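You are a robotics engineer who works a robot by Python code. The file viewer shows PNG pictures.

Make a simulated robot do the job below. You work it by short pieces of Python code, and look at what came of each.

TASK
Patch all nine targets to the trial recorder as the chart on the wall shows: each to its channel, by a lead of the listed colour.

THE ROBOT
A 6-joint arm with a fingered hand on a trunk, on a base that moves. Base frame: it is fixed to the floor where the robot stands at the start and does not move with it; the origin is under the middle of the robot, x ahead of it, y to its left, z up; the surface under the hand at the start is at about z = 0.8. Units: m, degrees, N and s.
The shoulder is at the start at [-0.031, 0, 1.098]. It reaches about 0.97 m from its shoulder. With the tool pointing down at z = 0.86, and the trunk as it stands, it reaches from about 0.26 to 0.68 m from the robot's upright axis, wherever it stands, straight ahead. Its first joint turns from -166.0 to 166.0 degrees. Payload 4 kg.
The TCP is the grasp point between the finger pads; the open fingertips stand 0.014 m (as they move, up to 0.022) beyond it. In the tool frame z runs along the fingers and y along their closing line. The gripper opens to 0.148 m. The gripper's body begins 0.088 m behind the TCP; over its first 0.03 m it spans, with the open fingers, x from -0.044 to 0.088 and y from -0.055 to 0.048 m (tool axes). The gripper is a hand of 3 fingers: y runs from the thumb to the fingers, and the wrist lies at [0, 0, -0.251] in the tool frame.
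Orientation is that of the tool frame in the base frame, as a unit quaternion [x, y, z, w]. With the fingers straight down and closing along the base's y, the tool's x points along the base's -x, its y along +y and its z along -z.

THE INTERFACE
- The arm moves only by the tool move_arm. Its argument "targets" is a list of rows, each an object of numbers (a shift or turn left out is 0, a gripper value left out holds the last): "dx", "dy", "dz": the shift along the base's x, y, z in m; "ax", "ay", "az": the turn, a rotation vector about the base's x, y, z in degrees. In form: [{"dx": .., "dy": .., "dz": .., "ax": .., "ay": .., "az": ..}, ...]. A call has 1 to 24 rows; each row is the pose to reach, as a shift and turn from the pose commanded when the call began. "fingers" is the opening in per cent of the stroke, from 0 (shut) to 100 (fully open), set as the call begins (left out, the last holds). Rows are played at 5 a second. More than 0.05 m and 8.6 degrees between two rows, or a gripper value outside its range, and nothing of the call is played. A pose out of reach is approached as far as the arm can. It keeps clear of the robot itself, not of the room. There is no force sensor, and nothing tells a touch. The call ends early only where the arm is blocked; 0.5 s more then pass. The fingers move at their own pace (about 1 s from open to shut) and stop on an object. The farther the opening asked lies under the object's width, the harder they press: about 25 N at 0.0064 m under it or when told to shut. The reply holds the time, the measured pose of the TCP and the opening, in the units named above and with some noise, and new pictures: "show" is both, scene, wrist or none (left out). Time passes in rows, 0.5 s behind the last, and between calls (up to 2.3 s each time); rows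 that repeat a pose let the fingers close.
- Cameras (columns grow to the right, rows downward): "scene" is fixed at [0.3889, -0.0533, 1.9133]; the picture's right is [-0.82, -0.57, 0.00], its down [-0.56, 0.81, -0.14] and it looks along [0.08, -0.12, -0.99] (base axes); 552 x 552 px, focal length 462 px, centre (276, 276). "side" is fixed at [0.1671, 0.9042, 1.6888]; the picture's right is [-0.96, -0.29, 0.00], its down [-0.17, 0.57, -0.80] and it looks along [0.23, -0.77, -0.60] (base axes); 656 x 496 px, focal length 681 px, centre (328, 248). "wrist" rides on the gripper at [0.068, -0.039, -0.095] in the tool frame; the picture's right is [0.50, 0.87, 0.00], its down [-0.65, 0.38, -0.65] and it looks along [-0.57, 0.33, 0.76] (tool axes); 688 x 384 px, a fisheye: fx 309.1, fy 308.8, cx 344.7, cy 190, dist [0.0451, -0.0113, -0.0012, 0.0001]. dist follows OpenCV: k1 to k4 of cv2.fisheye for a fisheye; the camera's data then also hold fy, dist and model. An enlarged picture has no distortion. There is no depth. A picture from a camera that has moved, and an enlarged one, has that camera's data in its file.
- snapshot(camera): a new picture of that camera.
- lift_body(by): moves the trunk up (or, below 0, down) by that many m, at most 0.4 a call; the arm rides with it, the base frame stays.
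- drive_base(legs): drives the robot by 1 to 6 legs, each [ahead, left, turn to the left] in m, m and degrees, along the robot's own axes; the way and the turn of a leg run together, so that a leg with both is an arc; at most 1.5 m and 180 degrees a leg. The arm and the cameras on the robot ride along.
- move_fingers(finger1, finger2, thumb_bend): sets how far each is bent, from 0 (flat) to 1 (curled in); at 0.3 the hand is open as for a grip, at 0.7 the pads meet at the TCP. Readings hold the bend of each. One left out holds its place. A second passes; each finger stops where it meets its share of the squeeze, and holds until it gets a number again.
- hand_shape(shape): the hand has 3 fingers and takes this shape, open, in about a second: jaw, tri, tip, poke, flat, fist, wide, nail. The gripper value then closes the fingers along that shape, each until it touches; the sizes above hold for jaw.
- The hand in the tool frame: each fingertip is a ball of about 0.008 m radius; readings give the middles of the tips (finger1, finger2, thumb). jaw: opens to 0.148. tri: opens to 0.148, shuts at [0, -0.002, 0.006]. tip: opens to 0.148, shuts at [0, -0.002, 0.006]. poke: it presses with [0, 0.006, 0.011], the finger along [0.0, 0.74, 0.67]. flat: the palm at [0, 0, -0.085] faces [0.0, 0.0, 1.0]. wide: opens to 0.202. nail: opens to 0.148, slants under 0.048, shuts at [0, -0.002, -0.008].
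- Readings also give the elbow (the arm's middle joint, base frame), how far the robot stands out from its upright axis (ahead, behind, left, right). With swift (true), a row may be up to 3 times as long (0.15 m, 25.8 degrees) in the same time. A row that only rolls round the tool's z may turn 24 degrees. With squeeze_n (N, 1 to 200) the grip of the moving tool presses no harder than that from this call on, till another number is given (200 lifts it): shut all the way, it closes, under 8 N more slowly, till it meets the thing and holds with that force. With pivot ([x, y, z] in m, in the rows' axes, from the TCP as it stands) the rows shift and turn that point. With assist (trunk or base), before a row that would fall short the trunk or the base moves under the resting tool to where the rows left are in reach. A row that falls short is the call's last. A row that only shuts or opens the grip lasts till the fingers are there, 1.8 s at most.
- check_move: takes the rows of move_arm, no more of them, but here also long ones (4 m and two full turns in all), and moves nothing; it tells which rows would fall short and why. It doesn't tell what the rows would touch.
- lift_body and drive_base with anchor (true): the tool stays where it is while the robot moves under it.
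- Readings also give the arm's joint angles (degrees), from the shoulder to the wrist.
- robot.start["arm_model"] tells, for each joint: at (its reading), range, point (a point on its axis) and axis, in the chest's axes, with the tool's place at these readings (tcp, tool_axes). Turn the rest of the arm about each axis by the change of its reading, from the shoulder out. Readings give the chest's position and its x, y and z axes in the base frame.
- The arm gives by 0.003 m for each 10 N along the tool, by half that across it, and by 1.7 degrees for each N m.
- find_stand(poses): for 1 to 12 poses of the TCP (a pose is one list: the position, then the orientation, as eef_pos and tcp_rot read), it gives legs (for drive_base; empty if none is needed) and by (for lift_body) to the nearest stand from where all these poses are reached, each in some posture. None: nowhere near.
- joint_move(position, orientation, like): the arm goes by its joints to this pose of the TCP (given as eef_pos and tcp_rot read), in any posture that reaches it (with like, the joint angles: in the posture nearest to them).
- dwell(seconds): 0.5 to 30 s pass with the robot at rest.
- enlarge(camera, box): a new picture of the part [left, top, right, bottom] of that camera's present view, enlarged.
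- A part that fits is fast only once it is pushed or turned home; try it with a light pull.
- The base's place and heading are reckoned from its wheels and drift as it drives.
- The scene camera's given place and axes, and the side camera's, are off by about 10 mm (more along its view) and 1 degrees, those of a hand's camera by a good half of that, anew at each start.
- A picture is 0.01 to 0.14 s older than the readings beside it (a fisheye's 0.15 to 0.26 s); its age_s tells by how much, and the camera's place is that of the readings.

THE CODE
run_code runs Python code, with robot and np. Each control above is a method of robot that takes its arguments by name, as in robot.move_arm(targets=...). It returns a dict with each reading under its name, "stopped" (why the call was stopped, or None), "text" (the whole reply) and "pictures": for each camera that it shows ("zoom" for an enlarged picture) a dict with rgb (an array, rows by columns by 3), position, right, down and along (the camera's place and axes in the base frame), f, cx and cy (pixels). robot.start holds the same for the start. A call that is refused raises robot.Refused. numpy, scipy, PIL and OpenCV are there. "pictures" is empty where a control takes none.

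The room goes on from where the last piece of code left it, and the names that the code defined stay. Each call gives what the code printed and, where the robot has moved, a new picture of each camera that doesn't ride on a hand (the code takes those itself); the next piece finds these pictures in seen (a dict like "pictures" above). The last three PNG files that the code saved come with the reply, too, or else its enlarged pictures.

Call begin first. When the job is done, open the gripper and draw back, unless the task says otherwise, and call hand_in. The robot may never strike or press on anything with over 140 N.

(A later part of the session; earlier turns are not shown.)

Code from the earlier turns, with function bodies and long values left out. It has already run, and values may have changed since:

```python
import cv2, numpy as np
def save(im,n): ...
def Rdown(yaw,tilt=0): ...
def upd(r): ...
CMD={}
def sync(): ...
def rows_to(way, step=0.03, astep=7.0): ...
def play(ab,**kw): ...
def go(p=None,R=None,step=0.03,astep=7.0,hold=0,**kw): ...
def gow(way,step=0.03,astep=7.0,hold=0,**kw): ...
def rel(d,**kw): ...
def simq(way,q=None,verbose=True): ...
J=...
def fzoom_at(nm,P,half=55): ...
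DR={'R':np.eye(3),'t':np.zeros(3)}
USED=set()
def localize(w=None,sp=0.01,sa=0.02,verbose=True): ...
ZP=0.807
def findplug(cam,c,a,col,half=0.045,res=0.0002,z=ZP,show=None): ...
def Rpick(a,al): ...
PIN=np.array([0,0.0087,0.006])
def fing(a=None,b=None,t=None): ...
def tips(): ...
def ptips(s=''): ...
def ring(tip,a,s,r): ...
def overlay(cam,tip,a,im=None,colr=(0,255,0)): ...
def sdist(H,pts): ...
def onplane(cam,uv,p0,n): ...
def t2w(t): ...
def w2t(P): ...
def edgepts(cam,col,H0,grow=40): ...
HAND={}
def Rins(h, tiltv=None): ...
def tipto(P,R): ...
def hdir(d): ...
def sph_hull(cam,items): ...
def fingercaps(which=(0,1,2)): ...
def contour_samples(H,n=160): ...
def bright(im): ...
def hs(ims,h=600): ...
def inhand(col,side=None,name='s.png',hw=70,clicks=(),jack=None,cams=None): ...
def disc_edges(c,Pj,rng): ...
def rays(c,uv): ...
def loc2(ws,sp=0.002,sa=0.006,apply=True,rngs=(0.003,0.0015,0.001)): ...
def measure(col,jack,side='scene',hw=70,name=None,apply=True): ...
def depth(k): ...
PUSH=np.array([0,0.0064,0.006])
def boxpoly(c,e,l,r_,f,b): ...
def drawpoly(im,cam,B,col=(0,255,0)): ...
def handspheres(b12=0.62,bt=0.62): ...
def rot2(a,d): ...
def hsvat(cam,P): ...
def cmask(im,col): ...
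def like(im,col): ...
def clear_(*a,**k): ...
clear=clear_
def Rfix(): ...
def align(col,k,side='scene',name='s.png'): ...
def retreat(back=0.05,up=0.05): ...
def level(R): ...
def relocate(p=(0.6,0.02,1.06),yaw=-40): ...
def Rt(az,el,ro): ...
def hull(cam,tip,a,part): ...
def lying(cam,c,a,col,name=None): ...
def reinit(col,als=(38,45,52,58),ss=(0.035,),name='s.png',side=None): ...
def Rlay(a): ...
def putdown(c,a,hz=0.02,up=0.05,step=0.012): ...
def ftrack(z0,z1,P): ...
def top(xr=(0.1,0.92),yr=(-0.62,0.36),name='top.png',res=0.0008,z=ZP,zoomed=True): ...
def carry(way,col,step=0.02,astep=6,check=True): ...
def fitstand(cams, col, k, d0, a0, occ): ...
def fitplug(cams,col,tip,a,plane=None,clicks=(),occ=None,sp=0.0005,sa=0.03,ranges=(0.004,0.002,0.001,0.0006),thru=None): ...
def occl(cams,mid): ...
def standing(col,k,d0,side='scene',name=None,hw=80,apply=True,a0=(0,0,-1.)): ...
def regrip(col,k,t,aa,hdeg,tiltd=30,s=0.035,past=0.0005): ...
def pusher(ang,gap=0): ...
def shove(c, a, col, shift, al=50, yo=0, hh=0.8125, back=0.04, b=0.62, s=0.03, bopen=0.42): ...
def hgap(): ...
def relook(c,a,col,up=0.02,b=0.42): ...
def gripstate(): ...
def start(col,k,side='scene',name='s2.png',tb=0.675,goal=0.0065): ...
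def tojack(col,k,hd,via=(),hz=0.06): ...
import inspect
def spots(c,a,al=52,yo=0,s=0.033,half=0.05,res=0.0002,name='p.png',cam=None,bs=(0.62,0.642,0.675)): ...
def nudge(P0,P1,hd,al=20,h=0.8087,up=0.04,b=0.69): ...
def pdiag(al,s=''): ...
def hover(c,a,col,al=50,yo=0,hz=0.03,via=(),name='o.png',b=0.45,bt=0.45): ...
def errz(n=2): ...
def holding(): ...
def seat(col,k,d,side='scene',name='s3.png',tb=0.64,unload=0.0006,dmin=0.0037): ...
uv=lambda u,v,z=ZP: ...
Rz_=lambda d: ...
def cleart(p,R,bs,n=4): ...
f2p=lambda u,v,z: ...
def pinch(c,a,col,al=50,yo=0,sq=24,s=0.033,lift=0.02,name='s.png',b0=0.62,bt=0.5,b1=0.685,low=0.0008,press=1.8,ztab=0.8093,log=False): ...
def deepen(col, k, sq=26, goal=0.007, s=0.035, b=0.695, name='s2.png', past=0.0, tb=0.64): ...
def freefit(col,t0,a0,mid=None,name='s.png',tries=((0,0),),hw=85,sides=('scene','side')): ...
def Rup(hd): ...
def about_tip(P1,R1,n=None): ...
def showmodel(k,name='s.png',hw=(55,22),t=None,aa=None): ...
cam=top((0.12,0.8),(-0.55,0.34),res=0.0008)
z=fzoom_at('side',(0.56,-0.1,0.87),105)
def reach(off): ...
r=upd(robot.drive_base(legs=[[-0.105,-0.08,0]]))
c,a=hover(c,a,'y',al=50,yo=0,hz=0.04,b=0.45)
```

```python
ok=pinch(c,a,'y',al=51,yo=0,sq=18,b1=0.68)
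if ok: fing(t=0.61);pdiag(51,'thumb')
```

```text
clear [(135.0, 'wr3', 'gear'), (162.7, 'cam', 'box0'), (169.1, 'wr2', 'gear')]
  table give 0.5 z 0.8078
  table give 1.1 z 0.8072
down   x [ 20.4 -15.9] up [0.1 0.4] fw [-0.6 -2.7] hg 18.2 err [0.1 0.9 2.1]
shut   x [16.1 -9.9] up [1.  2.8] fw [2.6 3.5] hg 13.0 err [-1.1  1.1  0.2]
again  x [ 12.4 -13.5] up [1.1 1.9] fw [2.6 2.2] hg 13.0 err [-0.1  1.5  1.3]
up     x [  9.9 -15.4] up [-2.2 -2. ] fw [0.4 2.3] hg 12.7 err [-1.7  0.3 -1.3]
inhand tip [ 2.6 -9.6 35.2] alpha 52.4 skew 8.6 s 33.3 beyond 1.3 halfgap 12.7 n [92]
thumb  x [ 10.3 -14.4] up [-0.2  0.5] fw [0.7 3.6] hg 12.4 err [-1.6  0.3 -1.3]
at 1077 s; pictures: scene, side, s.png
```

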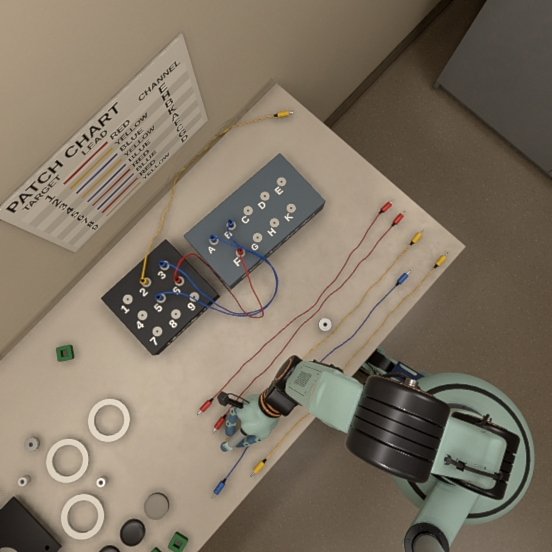

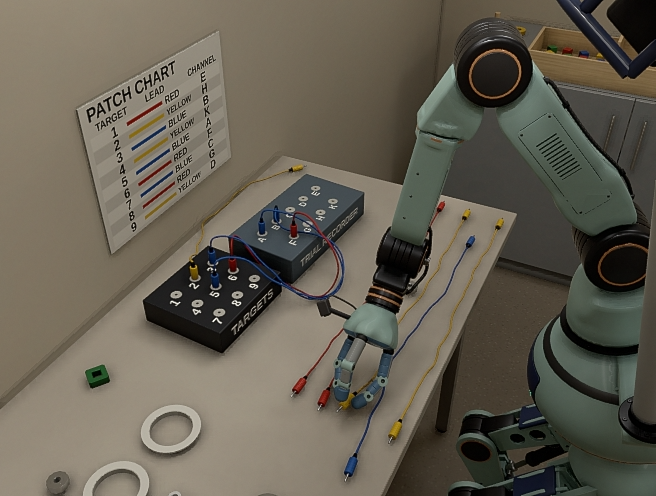

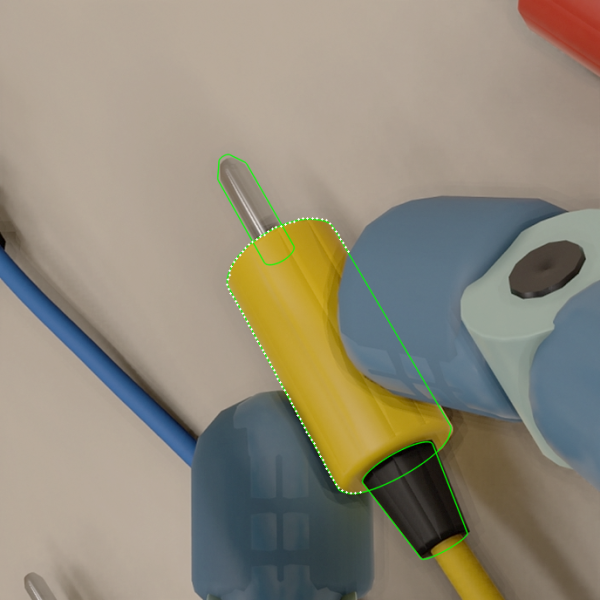

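```python
R0_=CMD['R'];p0=CMD['p'].copy()
way=[(p0+[-0.003,-0.02,0.10],R0_),((0.335,0.09,1.06),R0_),((0.325,0.02,1.15),Rpick(hdir(85),50))]
carry(way,'y',step=0.018);pdiag(51)
z=fzoom_at('side',(0.3,-0.12,0.88),130);save(bright(z['rgb']),'w.png')
```

```text
simq worst 0.0 end [ 18. -13. 116.  52.  86.  63.] min [-10. -13. 116.  52.  45.  20.] max [ 18.  17. 137.  98.  86.  63.]
min clear (168.7, 'wr3', 'gear')
LOST [0.68, 0.68, 0.61] [[10.3, 5.8, 6.0], [-9.5, 6.7, 6.0], [-0.1, -24.7, 6.0]]
Traceback (most recent call last):
  File "code151", line 3, in <module>
    carry(way,'y',step=0.018);pdiag(51)
    ~~~~~^^^^^^^^^^^^^^^^^^^^
  File "code61", line 9, in carry
    if check and not holding(): ptips('LOST');raise RuntimeError('lost the plug')
                                              ^^^^^^^^^^^^^^^^^^^^^^^^^^^^^^^^^^^
RuntimeError: lost the plug
at 1082 s; pictures: scene, side
```

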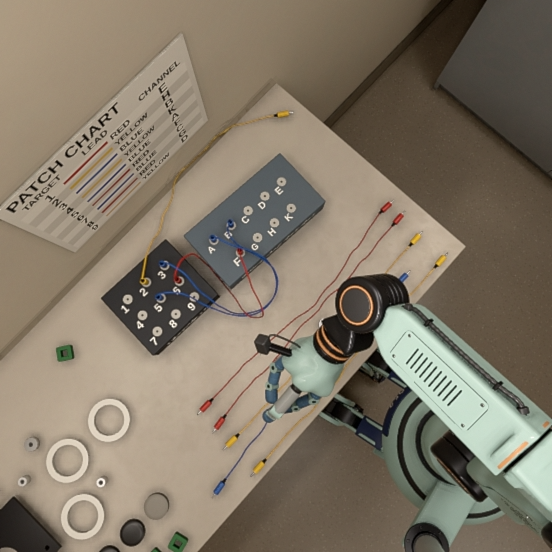

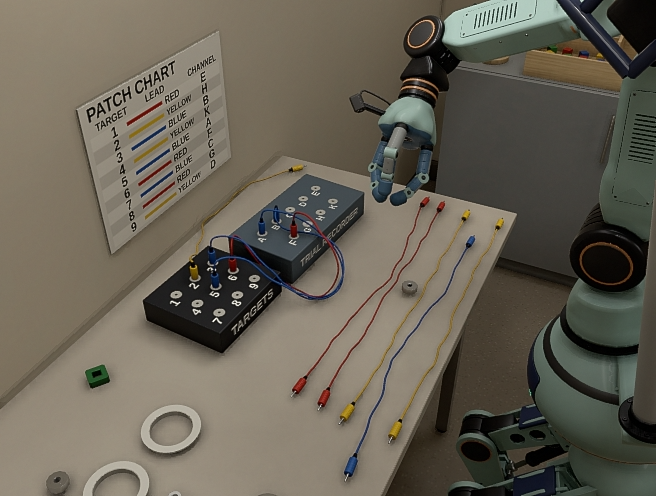

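```python
sync();cam=top((0.2,0.5),(0.0,0.35),res=0.0005,name=None)
c,a=findplug(cam,(0.345,0.19),hdir(80),'y')
c,a=hover(c,a,'y',al=50,yo=0,hz=0.04,b=0.45)
spots(c,a,50,0,half=0.06,res=0.0003);
```

```text
plug [0.3416 0.1918 0.807 ] dir 77.1 area 374
simq worst 0.0 end [-13.  26. 136. 110.  45.   8.] min [-14. -13. 123.  55.  41.   8.] max [ 12.  26. 137. 110.  75.  62.]
clear way (178.4, 'wr3', 'gear') down [(146.5, 'wr3', 'gear'), (170.9, 'cam', 'box0'), (180.6, 'wr2', 'gear')]
plug [0.3418 0.1954 0.807 ] dir 76.8 area 429
  fit [0.3414 0.1937 0.8068] dir 77.1 pitch -0.1 [140]
at 1086 s; pictures: scene, side, o.png, p.png
```

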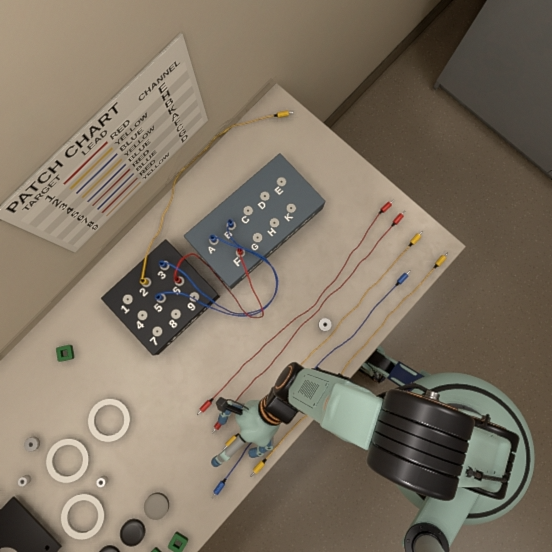

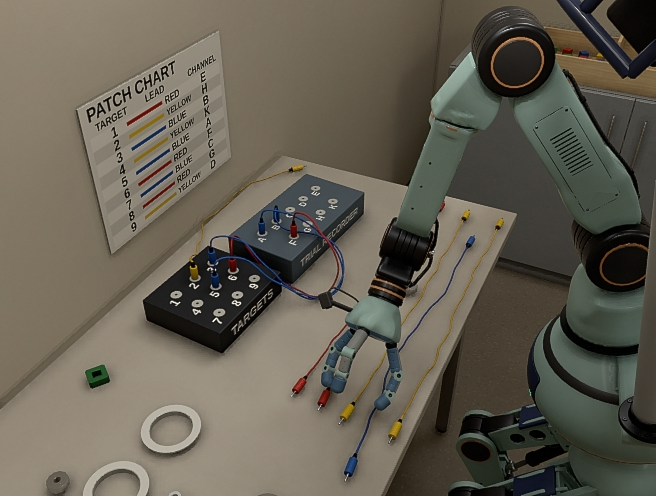

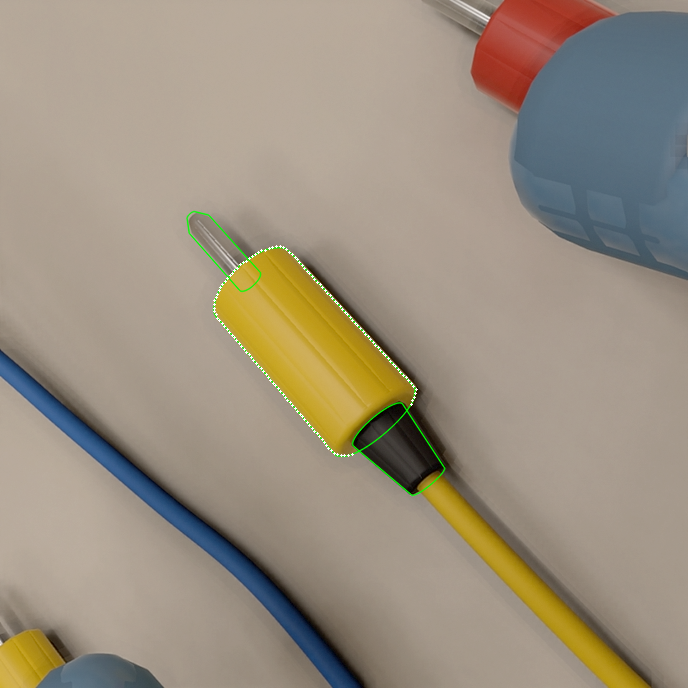

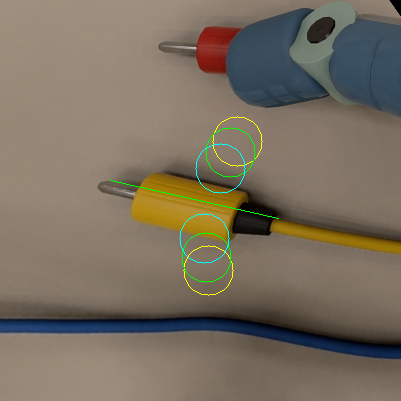

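```python
ok=pinch(c,a,'y',al=51,yo=0,sq=60,b1=0.668,log=True)
if ok:
    for i in range(6): upd(robot.dwell(seconds=0.5));pdiag(51,'t%d'%i)
    reinit('y',als=(51,),ss=(0.033,),name='s2.png')
```

```text
clear [(143.9, 'wr3', 'gear'), (170.7, 'cam', 'box0'), (179.9, 'wr2', 'gear')]
  table give 1.9 z 0.8078
down   x [ 15.8 -17.1] up [-0.7 -1. ] fw [-0.2 -0.4] hg 16.5 err [ 1.4 -1.3  1.4]
shut   x [ 14.1 -12.8] up [ 0.7 -0.1] fw [-2.6 -2.8] hg 13.5 err [ 1.3 -1.2  1.1]
again  x [ 12.3 -12.6] up [6.5 6.4] fw [3.9 3.7] hg 12.5 err [ 0.7 -0.2  0.2]
+2     x [ 14.  -13.9] up [-1.1 -1.2] fw [-2.2 -2.6] hg 14.0 err [ 0.9  0.2 -0.7]
+4     x [ 14.6 -14. ] up [4.6 3.6] fw [2.3 3.4] hg 14.3 err [ 0.6 -0.7 -0.2]
+6     x [ 12.5 -13.4] up [-5.3 -6.6] fw [-2.6 -5.1] hg 13.0 err [ 1.4 -0.5  0.4]
+8     x [ 13.7 -13.1] up [2.2 3.1] fw [0.9 2.1] hg 13.4 err [ 0.4 -1.   0.5]
+10    x [ 14.3 -12.5] up [1.1 1.3] fw [0.2 0.9] hg 13.4 err [-1.  -1.3  0.3]
lifted x [ 14.3 -12.5] up [1.1 1.3] fw [0.2 0.9] hg 13.4 err [ 0.6 -1.9  0.5]
wait   x [ 14.3 -12.5] up [1.1 1.3] fw [0.2 0.9] hg 13.4 err [ 0.6 -1.9  0.2]
inhand tip [  0.9 -12.9  31.9] alpha 47.0 skew 0.0 s 33.0 beyond 3.0 halfgap 13.4 n [0]
t0     x [ 14.3 -12.5] up [1.1 1.3] fw [0.2 0.9] hg 13.4 err [ 0.6 -1.9  0.2]
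t1     x [ 14.3 -12.5] up [1.1 1.3] fw [0.2 0.9] hg 13.4 err [ 0.6 -1.9  0.2]
t2     x [ 14.3 -12.5] up [1.1 1.3] fw [0.2 0.9] hg 13.4 err [ 0.6 -1.9  0.2]
t3     x [ 14.3 -12.5] up [1.1 1.3] fw [0.2 0.9] hg 13.4 err [ 0.6 -1.9  0.2]
t4     x [ 14.3 -12.5] up [1.1 1.3] fw [0.2 0.9] hg 13.4 err [ 0.6 -1.9  0.2]
t5     x [ 14.3 -12.5] up [1.1 1.3] fw [0.2 0.9] hg 13.4 err [ 0.6 -1.9  0.2]
inhand tip [  0.9 -11.   33.2] alpha 51.0 skew 0.0 s 33.0 beyond 3.0 halfgap 13.4 n [0]
at 1104 s; pictures: scene, side, s.png, s2.png
```

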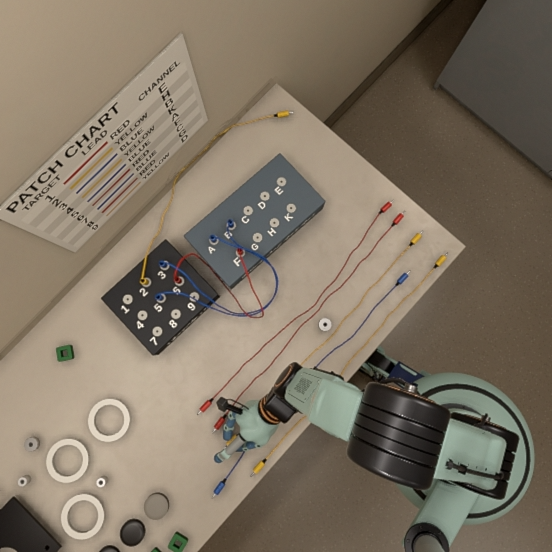

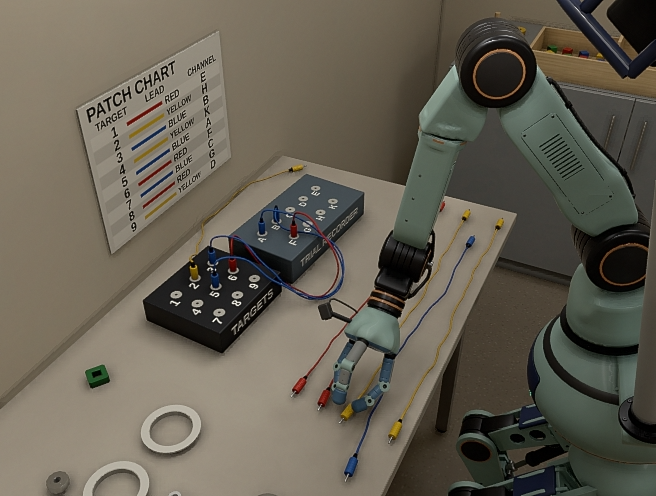

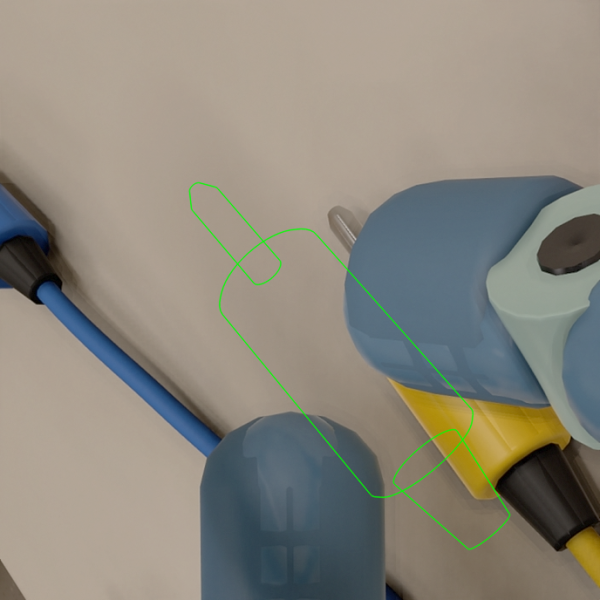

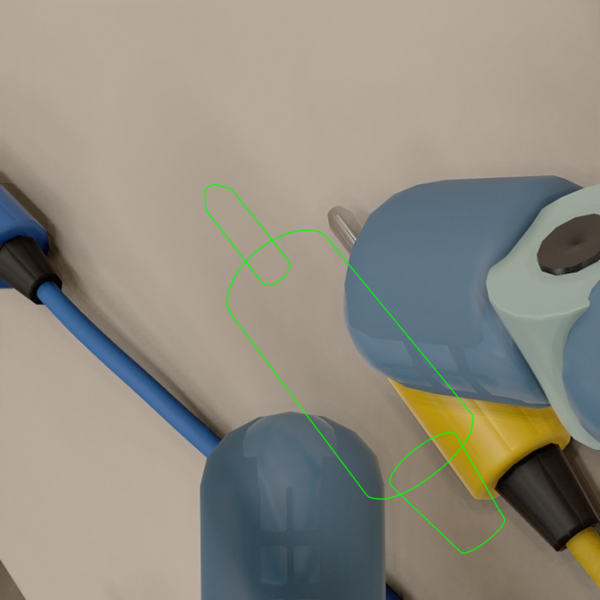

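```python
import io,contextlib
def gs(al):
    T=tips();sn,cs_=np.sin(np.radians(al)),np.cos(np.radians(al))
    up=-(sn*(T[:2,1]-PIN[1])+cs_*(T[:2,2]-PIN[2]));fw=-cs_*(T[:2,1]-PIN[1])+sn*(T[:2,2]-PIN[2])
    return np.r_[T[:2,0],up,fw,np.linalg.norm(T[0]-T[1])/2]*1000
fmt=lambda g:'x%5.1f%6.1f u%5.1f%5.1f f%5.1f%5.1f hg%5.1f'%tuple(g)
def pinch2(c,a,col,al=51,yo=0,sq=16,b1=0.70,n=2,press=1.5,s=0.033,ztab=0.8093,bt=0.6,lift=0.02,b0=0.62,relax=0.0):
    c=np.array([c[0],c[1],ZP]);a=rot2(a,0);R=Rpick(rot2(a,yo),al);P=c-a*(s-0.028);P[2]=0.8072;p=P-R@PIN
    wv,_=simq([(p+[0,0,0.02],R),(p,R)],verbose=False);cl=clear(p,R,b0,bt)
    if wv>1: raise RuntimeError('unreachable')
    if cl[0][0]<0: raise RuntimeError('too close %s'%cl)
    fing(b0,b0,bt)
    gow([(p+[0,0,max(0.02,CMD['p'][2]-p[2])],R),(p+[0,0,0.02],R)],step=0.015,squeeze_n=sq);go(p+[0,0,0.009],R,step=0.006,hold=1)
    e0=errz(3);p[2]+=ztab-press*0.001-0.8072-e0*0.001
    go(p+[0,0,0.0045],R,hold=0);fing(0.642,0.642);go(p,R,step=0.003,hold=2)
    dz=errz(3)-e0
    if dz<press-1.0: p[2]-=(press-0.4-dz)*0.001;go(p,R,hold=2)
    L=[('down%.1f'%dz,gs(al))]
    for i in range(n):
        if i and relax: rel((0,0,relax),hold=0)
        fing(b1,b1);L.append(('sq',gs(al)))
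    rel((0,0,0.008),step=0.002,hold=0);L.append(('off',gs(al)));rel((0,0,lift-0.008),step=0.004,hold=2);L.append(('up',gs(al)))
    for k_,g in L: print('  %-8s'%k_,fmt(g))
    return p,R
def seen_in_hand(col,al,name=None):
    with contextlib.redirect_stdout(io.StringIO()) as o: reinit(col,als=(al-4,al+1),ss=(0.033,),name=name)
    print('  ',o.getvalue().strip().splitlines()[-1]);return HAND['npts'][0]>45 and holding()
def trial(c,a,col,al=51,**kw):
    print('TRIAL',kw);p,R=pinch2(c,a,col,al=al,**kw)
    ok=seen_in_hand(col,al)
    if ok:
        for dv in [(0,0,0.03),(0,-0.02,0.0),(0,0.02,-0.03),(0,0,0),(0,0,0)]:
            rel(dv,step=0.018,hold=1);print('  move    ',fmt(gs(al)))
        go(hold=2);ok=seen_in_hand(col,al)
    if ok: go(p+[0,0,0.003],R,step=0.005,hold=1);fing(0.63,0.63);rel((0,0,0.005),hold=0);rel((0,0,0.015),hold=0)
    with contextlib.redirect_stdout(io.StringIO()): c2,a2=relook(c,a,col,up=0.02,b=0.45)
    print('  ->',ok,c2[:2].round(3),'%.0f'%np.degrees(np.arctan2(a2[1],a2[0])));return c2,a2
c,a=relook(c,a,'y',up=0.02,b=0.45)
for kw in [dict(sq=12,b1=0.72,n=1),dict(sq=12,b1=0.72,n=2),dict(sq=18,b1=0.72,n=1)]:
    if abs(c[0]-0.345)>0.009: print('moved sideways');break
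    c,a=trial(c,a,'y',**kw)
```

```text
plug [0.3407 0.1942 0.807 ] dir 74.2 area 441
  fit [0.3407 0.1923 0.8078] dir 74.0 pitch 0.2 [141]
TRIAL {'sq': 12, 'b1': 0.72, 'n': 1}
  down0.6  x 16.2 -15.3 u  0.2 -0.2 f -1.9 -0.0 hg 15.8
  sq       x 15.2 -14.1 u  0.5  0.9 f  3.4  3.6 hg 14.7
  off      x 14.4 -13.7 u  0.4 -0.1 f  2.1  4.2 hg 14.1
  up       x 14.4 -13.7 u  0.4 -0.1 f  2.1  4.2 hg 14.1
   inhand tip [  0.4 -13.7  34.5] alpha 47.0 skew -0.0 s 33.0 beyond 3.0 halfgap 14.1 n [0]
  -> False [0.342 0.195] 75
TRIAL {'sq': 12, 'b1': 0.72, 'n': 2}
  down1.3  x 17.0 -15.9 u  0.2 -0.5 f -0.1  0.2 hg 16.5
  sq       x 13.0 -12.5 u  0.8 -0.2 f  3.1  2.6 hg 12.8
  sq       x 12.6 -12.3 u  1.7  2.0 f  2.2  3.2 hg 12.5
  off      x 12.6 -12.3 u  1.7  2.0 f  2.2  3.2 hg 12.5
  up       x 12.6 -12.3 u  1.7  2.0 f  2.2  3.2 hg 12.5
   inhand tip [  0.4 -13.   33.3] alpha 49.6 skew -0.2 s 32.1 beyond 3.0 halfgap 12.4 n [90]
  move     x 12.6 -12.3 u  1.7  2.0 f  2.2  3.2 hg 12.5
  move     x 12.6 -12.3 u  1.7  2.0 f  2.2  3.2 hg 12.5
  move     x 12.6 -12.3 u  1.7  2.0 f  2.2  3.2 hg 12.5
  move     x 12.6 -12.3 u  1.7  2.0 f  2.2  3.2 hg 12.5
  move     x 12.6 -12.3 u  1.7  2.0 f  2.2  3.2 hg 12.5
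   inhand tip [  0.3 -13.1  33.3] alpha 49.6 skew -0.4 s 32.2 beyond 2.9 halfgap 12.4 n [86]
  -> True [0.342 0.197] 76
TRIAL {'sq': 18, 'b1': 0.72, 'n': 1}
  down0.8  x 15.9 -15.8 u -1.1 -1.6 f -0.7 -2.2 hg 15.9
  sq       x 12.6 -13.0 u  0.5  1.9 f  5.1  4.6 hg 12.8
  off      x 12.6 -13.0 u  0.5  1.9 f  5.1  4.6 hg 12.8
  up       x 12.6 -13.0 u  0.5  1.9 f  5.1  4.6 hg 12.8
   inhand tip [  0.7 -14.5  35.8] alpha 51.2 skew 0.5 s 32.9 beyond 1.8 halfgap 12.8 n [88]
  move     x 12.6 -13.0 u  0.5  1.9 f  5.1  4.6 hg 12.8
  move     x 12.6 -13.0 u  0.5  1.9 f  5.1  4.6 hg 12.8
  move     x 12.6 -13.0 u  0.5  1.9 f  5.1  4.6 hg 12.8
  move     x 12.6 -13.0 u  0.5  1.9 f  5.1  4.6 hg 12.8
  move     x 12.6 -13.0 u  0.5  1.9 f  5.1  4.6 hg 12.8
   inhand tip [  0.7 -14.6  35.8] alpha 51.0 skew 0.6 s 33.0 beyond 1.8 halfgap 12.8 n [88]
  -> True [0.342 0.203] 74
at 1165 s; pictures: scene, side, o.png
```

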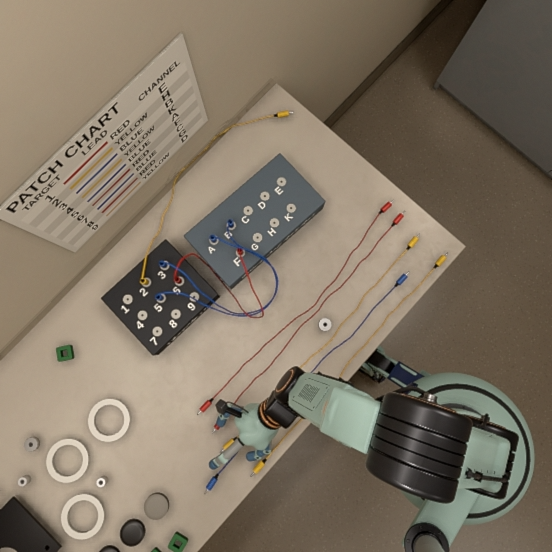

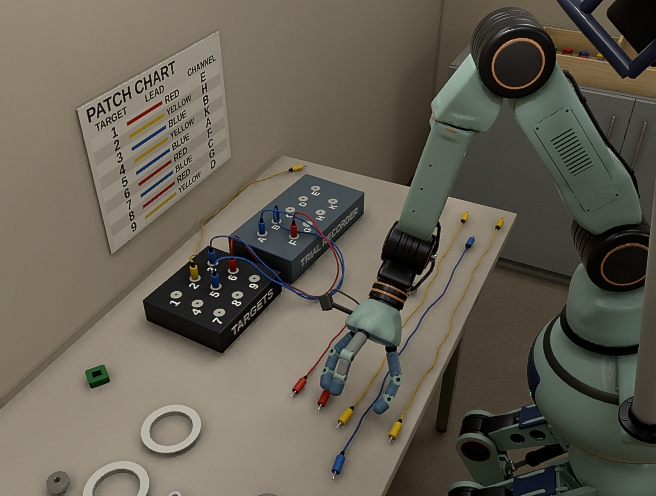

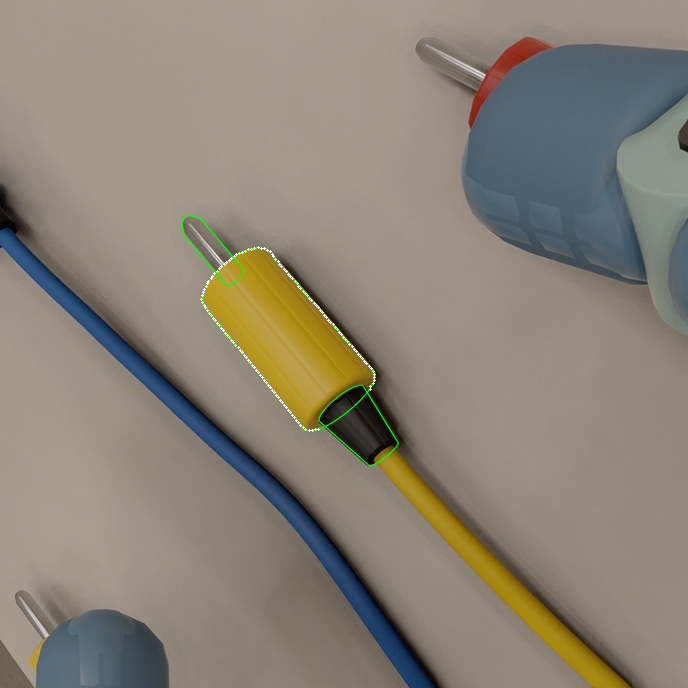

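```python
def grip(c,a,col,al=51,yo=0,sq=18,b1=0.72,press=1.5,s=0.034,ztab=0.8093,bt=0.645,lift=0.02,b0=0.62,hmax=13.0,name='s.png'):
    c=np.array([c[0],c[1],ZP]);a=rot2(a,0);R=Rpick(rot2(a,yo),al);P=c-a*(s-0.028);P[2]=0.8072;p=P-R@PIN
    wv,_=simq([(p+[0,0,0.02],R),(p,R)],verbose=False);cl=clear(p,R,b0,bt)
    if wv>1: raise RuntimeError('unreachable')
    if cl[0][0]<0: raise RuntimeError('too close %s'%cl)
    fing(b0,b0,bt)
    gow([(p+[0,0,max(0.02,CMD['p'][2]-p[2])],R),(p+[0,0,0.02],R)],step=0.015,squeeze_n=sq);go(p+[0,0,0.009],R,step=0.006,hold=1)
    e0=errz(3);p[2]+=ztab-press*0.001-0.8072-e0*0.001
    go(p+[0,0,0.0045],R,hold=0);fing(0.642,0.642);go(p,R,step=0.003,hold=2)
    dz=errz(3)-e0
    if dz<press-1.0: p[2]-=(press-0.4-dz)*0.001;go(p,R,hold=2)
    print('  down%.1f '%dz,fmt(gs(al)))
    for i in range(3):
        fing(b1,b1);g=gs(al);print('  sq      ',fmt(g))
        if g[6]<=hmax+0.2*i: break
    rel((0,0,0.008),step=0.002,hold=0);rel((0,0,lift-0.008),step=0.004,hold=2);g=gs(al);print('  up      ',fmt(g))
    HAND['pick']=(p,R);HAND['al']=al
    return seen_in_hand(col,al,name)
def carry(way,col,step=0.02,astep=6,check=True,chunk=8):
    wv,qs=simq(way)
    cl=[clear(p,R,0.66,0.645,n=1)[0] for p,R in rows_to(way,0.03,8)];print('min clear',min(cl))
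    if wv>1: raise RuntimeError('unreachable')
    ab=rows_to(way,step,astep);ab+=[ab[-1]]*3;g0=gs(50)
    for i in range(0,len(ab),20):
        play(ab[i:i+20]);g=gs(50)
        if np.abs(g-g0).max()>0.3: print('  changed',fmt(g));g0=g
        if check and not holding(): ptips('LOST');raise RuntimeError('lost the plug')
    print('  carried',fmt(gs(50)))
ok=grip(c,a,'y')
if ok:
    R0_=CMD['R'];p0=CMD['p'].copy()
    carry([(p0+[-0.003,-0.02,0.10],R0_)],'y',step=0.015);ok=seen_in_hand('y',50)
if ok:
    carry([((0.335,0.09,1.06),R0_),((0.325,0.02,1.15),Rpick(hdir(85),50))],'y',step=0.018);ok=seen_in_hand('y',48,'s.png')
    z=fzoom_at('side',(0.3,-0.12,0.88),130);save(bright(z['rgb']),'w.png')
```

```text
down0.3  x 11.8 -17.4 u -0.3 -0.3 f  0.2  0.3 hg 14.6
  sq       x 10.5 -15.5 u  1.5  1.0 f  2.1  2.9 hg 13.0
  sq       x  9.4 -15.1 u  5.6  1.5 f  3.8  3.9 hg 12.4
  up       x 10.7 -15.0 u  5.0  2.3 f  3.0  3.4 hg 12.9
   inhand tip [ -3.  -16.4  34.2] alpha 48.7 skew -1.3 s 34.4 beyond 3.2 halfgap 12.8 n [64]
simq worst 0.0 end [-13.   5. 138.  93.  41.  34.] min [-15.   5. 138.  93.  41.  17.] max [-13.  17. 139. 108.  43.  34.]
min clear (183.2, 'wr3', 'gear')
  carried x 10.7 -15.0 u  5.0  2.2 f  3.1  3.4 hg 12.9
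   inhand tip [ -2.8 -16.8  33.8] alpha 47.6 skew -0.9 s 34.4 beyond 3.4 halfgap 12.8 n [64]
simq worst 0.0 end [ 18. -13. 116.  52.  85.  63.] min [ -9. -14. 116.  52.  44.  43.] max [ 18.  -0. 138.  84.  85.  64.]
min clear (230.2, 'f1mid', 'box0')
  changed x 10.3 -15.0 u  4.4  2.2 f  2.7  3.4 hg 12.7
  carried x 10.3 -15.0 u  4.4  2.2 f  2.7  3.4 hg 12.7
   inhand tip [ -2.3 -17.5  33.2] alpha 45.2 skew -0.1 s 34.4 beyond 3.5 halfgap 12.7 n [68]
at 1185 s; pictures: scene, side, s.png, w.png
```

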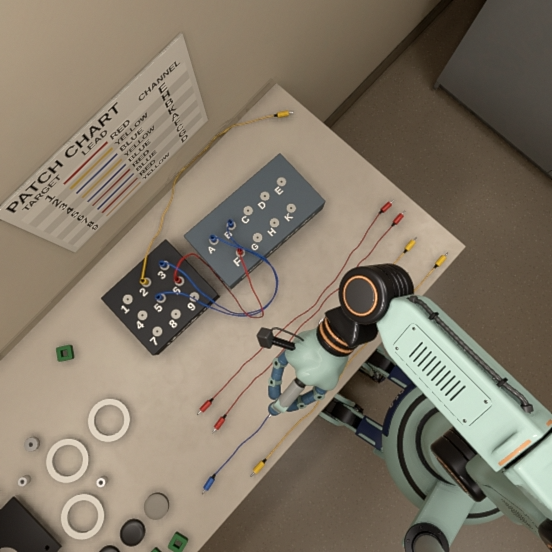

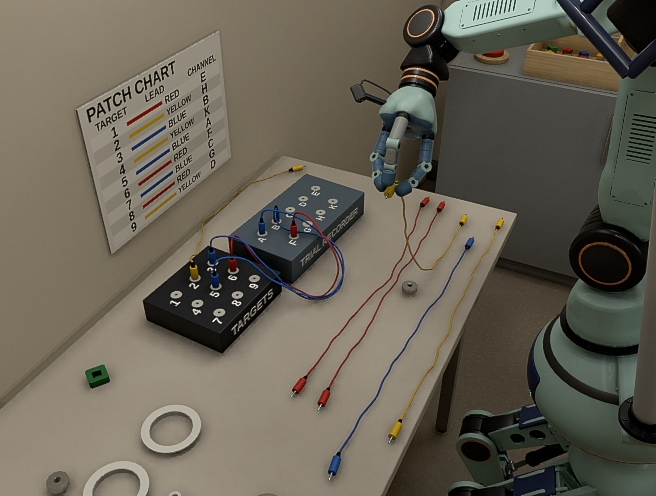

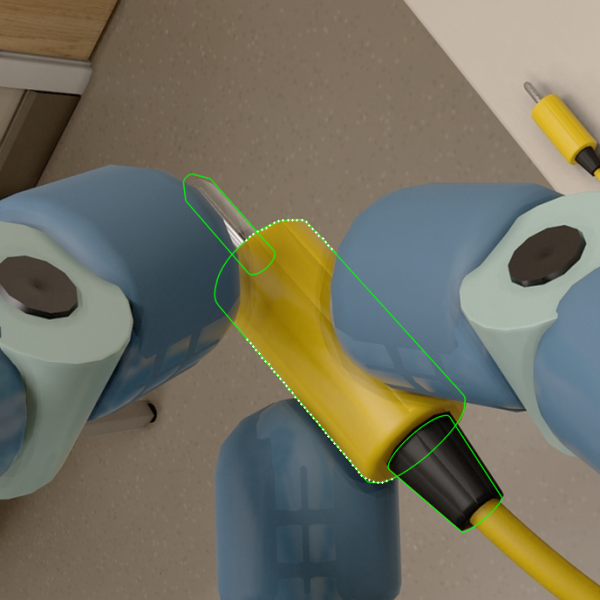

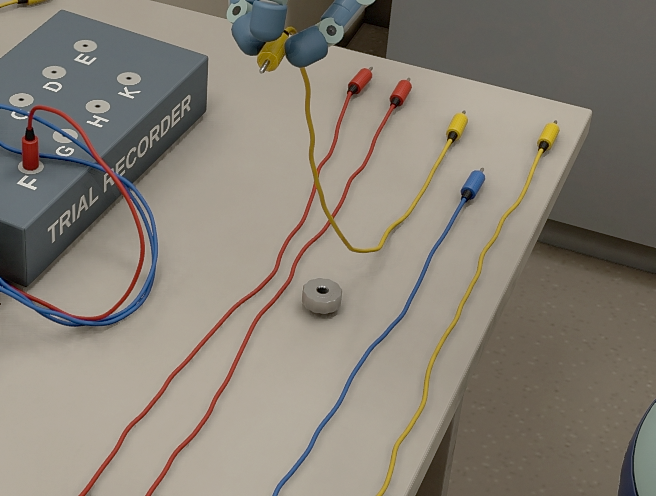

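```python
R=Rins(hdir(130));k='9'
carry([((0.44,0.0,1.14),Rpick(hdir(95),40)),((0.52,0.0,1.10),Rpick(hdir(115),0)),(tipto(J[k]+0.06*hdir(130)+[0,0,0.13],R),R),(tipto(J[k]+0.045*hdir(110)+[0,0,0.035],R),R)],'y')
im=measure('y',k,name='s.png');R=Rins(hdir(130))
print(clear(tipto(J[k]-[0,0,0.005],R),R,0.62,0.645,n=6))
z=fzoom_at('scene',(0.42,-0.15,0.83),110);save(z['rgb'],'w.png')
```

```text
simq worst 0.0 end [-27.  28.  95. -64.  55. 118.] min [-29.  -7.  69. -64.  55.  65.] max [ 15.  28. 108.  48.  89. 118.]
min clear (45.0, 'thtip', 'box0')
  changed x  9.6 -15.2 u  2.8  2.9 f  3.5  3.4 hg 12.4
  carried x  9.6 -15.2 u  2.8  2.9 f  3.5  3.4 hg 12.4
loc2 3689D9CD inl 321/343 [ 0.26 -0.66 -1.62] [-0.43 -0.34 -0.02]
inhand tip [ -1.5 -17.6  33.4] alpha 43.5 skew 1.6 s 34.3 beyond 4.2 halfgap 12.4 n [71, 31]
  tip-jack [-14.23  41.79  33.25] lean [0.5 2. ]
[(4.6, 'thtip', 'box0'), (6.2, 'tha', 'box0'), (9.3, 'thdist', 'box0'), (12.8, 'thb', 'box0'), (19.6, 'thmid', 'box0'), (25.4, 'f1tip', 'box0')]
at 1192 s; pictures: scene, side, s.png, w.png
```

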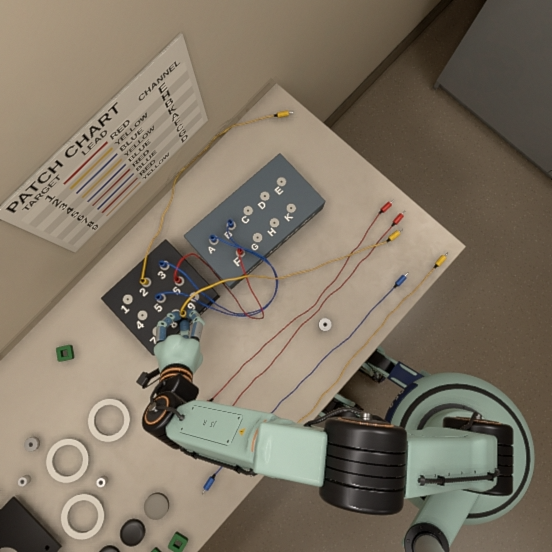

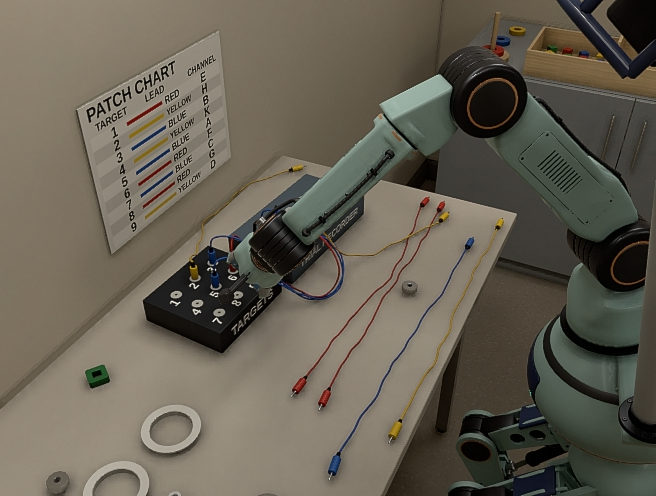

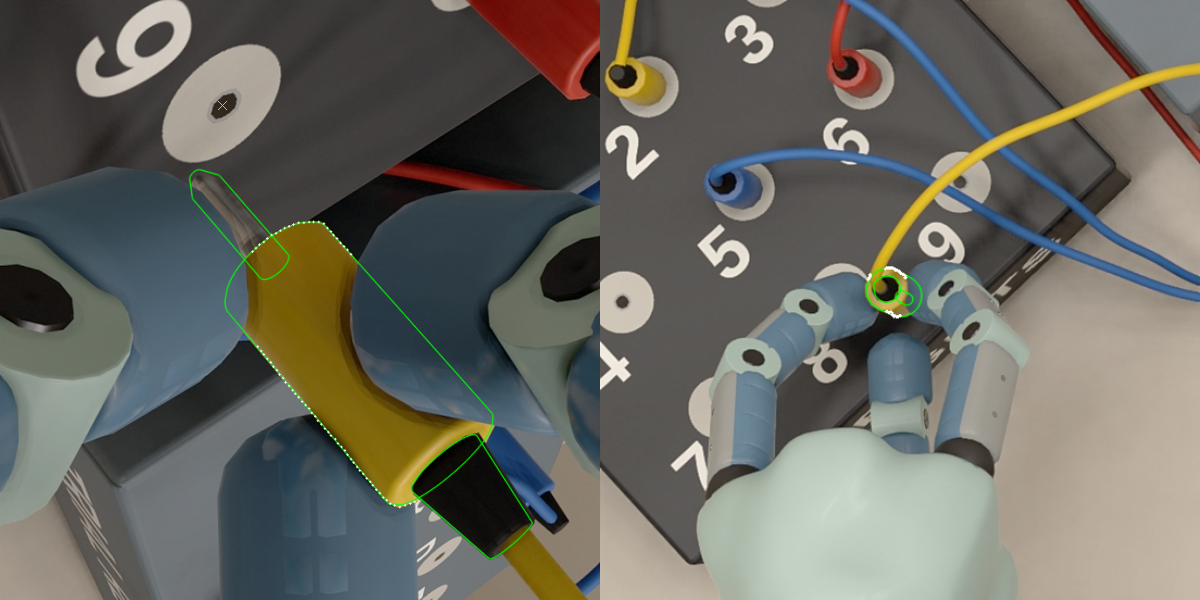

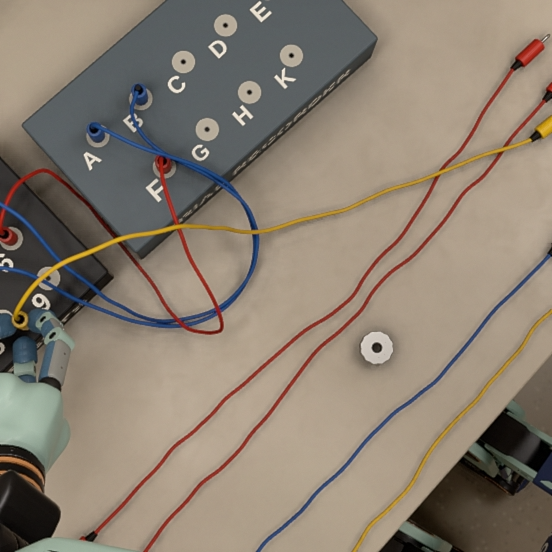

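```python
def start(col,k,side='scene',name='s2.png',goal=0.0058):
    R=CMD['R'];p0=tipto(J[k],R);ims=[];s0,b0=gripstate()
    go(p0+[0,0,0.001],R,hold=0);go(p0-[0,0,0.004],R,step=0.0015,hold=2);ims.append(measure(col,k,side,apply=False)[:,:600]);d=depth(k)
    if d<0.0020:
        print('MISSED');go(p0+[0,0,0.003],R,hold=2);save(hs(ims),name);return None
    for stp in [0.002,0.002,0.0015,0.0015]:
        if clear(CMD['p']-[0,0,stp],R,0.66,0.645,n=1)[0][0]<-0.5: print('thumb low');break
        rel((0,0,-stp),step=0.001,hold=2);ims.append(measure(col,k,side,apply=False)[:,:600]);d1=depth(k);gain=d1-d;d=d1
        s1,b1=gripstate();lean=np.linalg.norm((HAND['true'][1]@HAND['a'])[:2])
        if d>goal or b1>max(0.0052,b0+0.0012) or lean>0.06 or s0-s1>0.004 or (gain<0.0004 and s0-s1>0.0022): break
    print('  ',fmt(gs(50)));save(hs(ims[-3:],420),name);return d
carry([(tipto(J[k]+0.03*hdir(105)+[0,0,0.012],R),R),(tipto(J[k]+[0,0,0.011],R),R)],'y',step=0.008)
measure('y',k);align('y',k)
t=t2w(HAND['tip'])
if np.linalg.norm((t-J[k])[:2])<0.0009 and min(HAND['npts'])>20: d=start('y',k);print(d)
```

```text
simq worst 0.0 end [-22.  30.  97. -70.  51. 120.] min [-25.  30.  96. -70.  51. 120.] max [-22.  31.  97. -68.  54. 120.]
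min clear (20.6, 'thtip', 'box0')
  carried x  9.6 -15.2 u  2.8  2.9 f  3.5  3.4 hg 12.4
loc2 3699 inl 181/200 [-0.16 -0.88  0.39] [ 0.51 -0.08 -0.03]
inhand tip [ -1.6 -17.6  33.4] alpha 43.8 skew 1.1 s 34.2 beyond 4.0 halfgap 12.4 n [72, 35]
  tip-jack [-0.16 -0.65 11.38] lean [-0.  -0.1]
loc2 3689C9C inl 203/226 [-0.71  0.95  0.69] [ 0.08  0.21 -0.24]
inhand tip [ -1.9 -17.4  34. ] alpha 43.9 skew 1.2 s 34.5 beyond 4.6 halfgap 12.4 n [65, 39]
  tip-jack [-0.78  0.33  8.32] lean [-0.1  0.1]
loc2 3689CD9BC inl 224/256 [0.72 0.23 0.08] [-0.1   0.19 -0.02]
inhand tip [ -2.1 -17.5  34.2] alpha 43.6 skew 1.3 s 34.7 beyond 4.8 halfgap 12.4 n [67, 35]
  tip-jack [0.56 0.03 2.45] lean [-0.3  0.2]
clear [(5.7, 'thtip', 'box0'), (7.0, 'tha', 'box0'), (9.9, 'thdist', 'box0'), (11.4, 'thb', 'box0')]
loc2 3689A69AC inl 187/220 [ 0.58  0.33 -0.04] [-0.03 -0.01 -0.02]
inhand tip [ -2.8 -17.2  33.9] alpha 43.1 skew 0.2 s 34.2 beyond 4.9 halfgap 12.0 n [64, 38]
  tip-jack [ 0.07 -0.21 -3.63] lean [-1.5 -0.3]
loc2 368969C inl 177/193 [0.05 0.52 0.57] [-0.04 -0.09  0.02]
inhand tip [ -2.5 -16.6  33.8] alpha 43.1 skew 0.4 s 33.6 beyond 5.2 halfgap 12.0 n [67, 39]
  tip-jack [ 0.05 -0.01 -4.47] lean [-1.2 -0.1]
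loc2 3689A69C inl 185/205 [-0.09  0.43  0.5 ] [-0.06 -0.03  0.  ]
inhand tip [ -2.1 -16.5  33.4] alpha 42.0 skew 0.9 s 33.1 beyond 5.6 halfgap 12.0 n [68, 40]
  tip-jack [-0.03  0.29 -6.18] lean [-1.6  1. ]
   x 10.3 -13.7 u  2.9  2.4 f  3.5  3.6 hg 12.0
0.006182338083811745
at 1200 s; pictures: scene, side, s.png, s2.png
```

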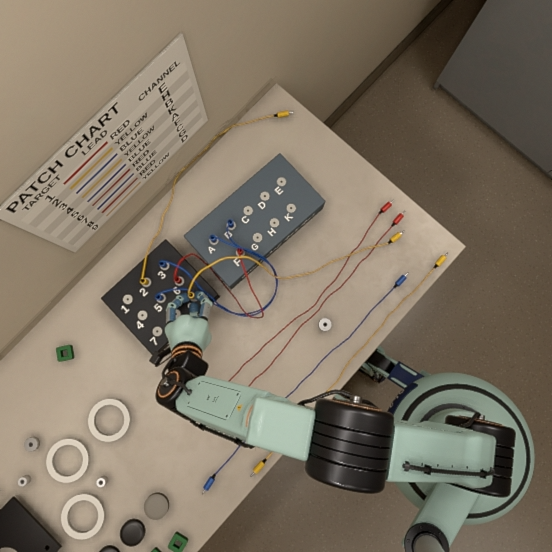

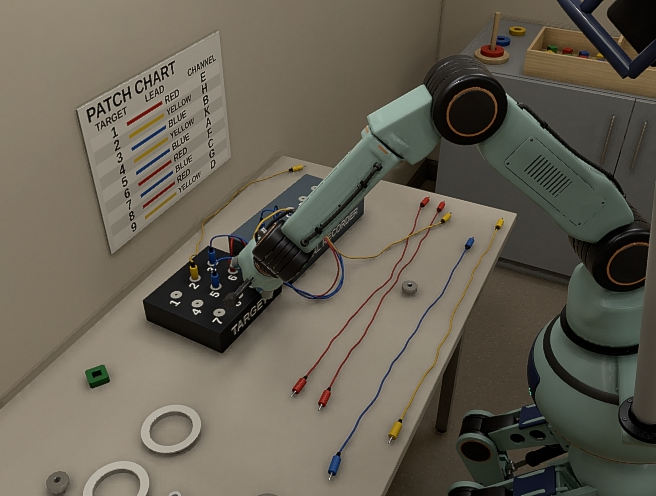

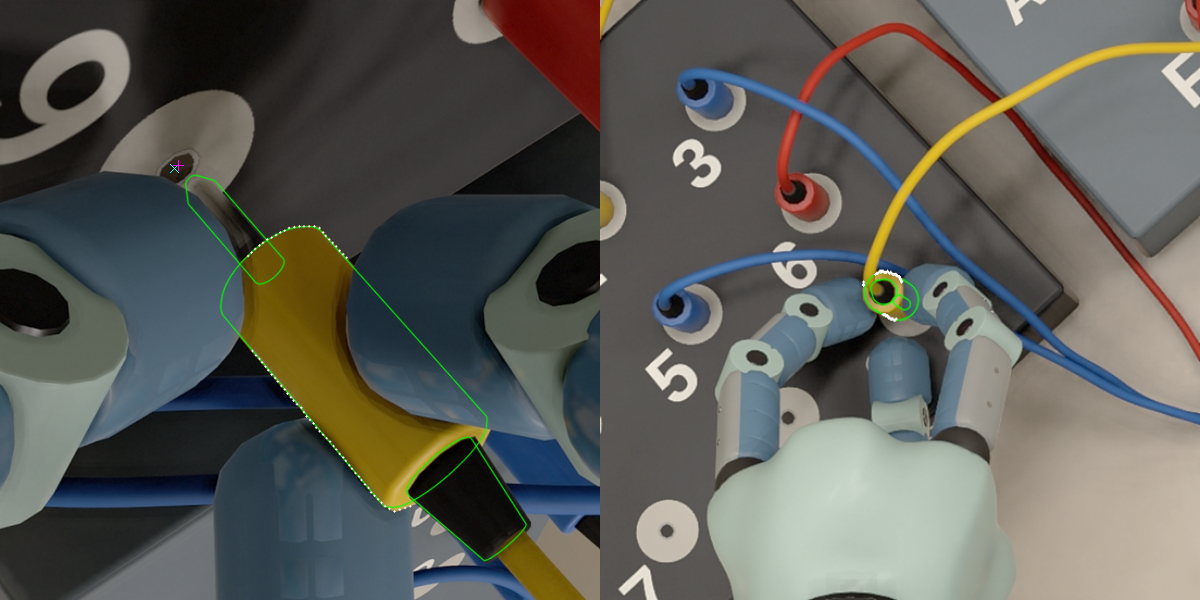

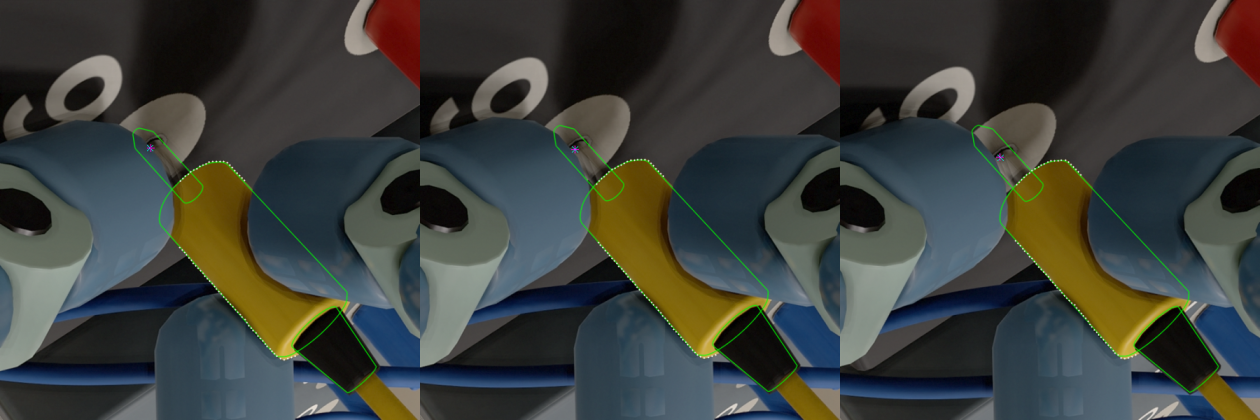

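```python
def seat(col,k,d,side='scene',name='s3.png',tb=0.64,unload=0.0006,dmin=0.0028):
    if unload is not None: rel((0,0,unload),hold=1);fing(0.618,0.618,tb-0.01);rel((0,0,0.007),step=0.004,hold=3,squeeze_n=24)
    d,t,aa,i1=standing(col,k,d,side)
    if d<dmin or np.linalg.norm(aa[:2])>0.17: print('NOT STANDING');save(i1,name);HAND['st']=(d,t,aa);return None
    R=level(CMD['R']);top0=J[k]+[0,0,0.051-d];off=np.r_[(t-aa*0.045-J[k])[:2],0]
    print('clear push',clear(top0-R@PUSH-[0,0,0.014-d],R,0.68,tb))
    go(top0+0.8*off-R@PUSH+[0,0,0.002],R,step=0.006,astep=2,hold=0,squeeze_n=24);fing(0.66,0.66,tb);rel((0,0,-0.002),hold=1);fing(0.69,0.69);ptips('neck')
    go(top0+0.2*off-R@PUSH-[0,0,0.003],R,step=0.0015,hold=0)
    go(top0-R@PUSH-[0,0,0.014-d+0.005],R,step=0.0015,hold=2)
    for i in range(4):
        d,t,aa,i2=standing(col,k,0.0135 if i==0 else max(d,0.011),side,apply=False);lag=np.linalg.norm(HAND['true'][0]-CMD['p'])
        if (d>0.0130 and i>0) or lag>0.008: break
        rel((0,0,-0.0025),step=0.0015,hold=2)
    ptips('pushed')
    rel((0,0,0.008),step=0.003,hold=1);fing(0.6,0.6,0.62)
    h=-CMD['R'][:,2]*[1,1,0];h/=np.linalg.norm(h)
    rel(h*0.010+[0,0,0.004],step=0.005,hold=3)
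    d,t,aa,i3=standing(col,k,0.0135,side);save(hs([i1[:,:600],i2[:,:600],i3],380),name)
    if d>0.013: USED.add(k)
    else: print('NOT HOME')
    return d
d=seat('y',k,d);print(d,USED)
```

```text
loc2 368969BC inl 210/222 [ 0.06  0.34 -0.45] [-0.41 -0.16  0.11]
standing 9 depth 6.23 tip off [0.05 0.03] lean [-2.8  1. ] [96, 80]
clear push [(9.6, 'thtip', 'box0'), (11.3, 'tha', 'box0'), (14.5, 'thdist', 'box0')]
neck [0.69, 0.69, 0.64] [[9.2, 4.2, 5.9], [-8.8, 3.7, 5.8], [-0.1, -18.7, 6.0]]
loc2 368E69 inl 157/180 [-0.5   0.1   3.88] [ 0.51  0.01 -0.27]
standing 9 depth 12.97 tip off [ 0.3  -1.09] lean [ 0.3 -5.1] [60, 18]
loc2 3686ABC inl 169/195 [1.03 1.1  0.87] [-0.23  0.03  0.03]
standing 9 depth 14.24 tip off [0.48 0.03] lean [1.3 0.4] [63, 15]
pushed [0.69, 0.67, 0.64] [[7.6, 7.7, 5.7], [-12.0, 7.6, 5.6], [-0.1, -18.7, 6.0]]
loc2 368969B inl 238/252 [-0.05 -0.85 -0.3 ] [-0.15  0.29 -0.02]
standing 9 depth 13.86 tip off [ 0.23 -0.4 ] lean [ 0.3 -2. ] [132, 80]
0.01385627550234969 {'F', '3', 'B', '5', '2', 'A', '6', '9'}
at 1214 s; pictures: scene, side, s3.png
```

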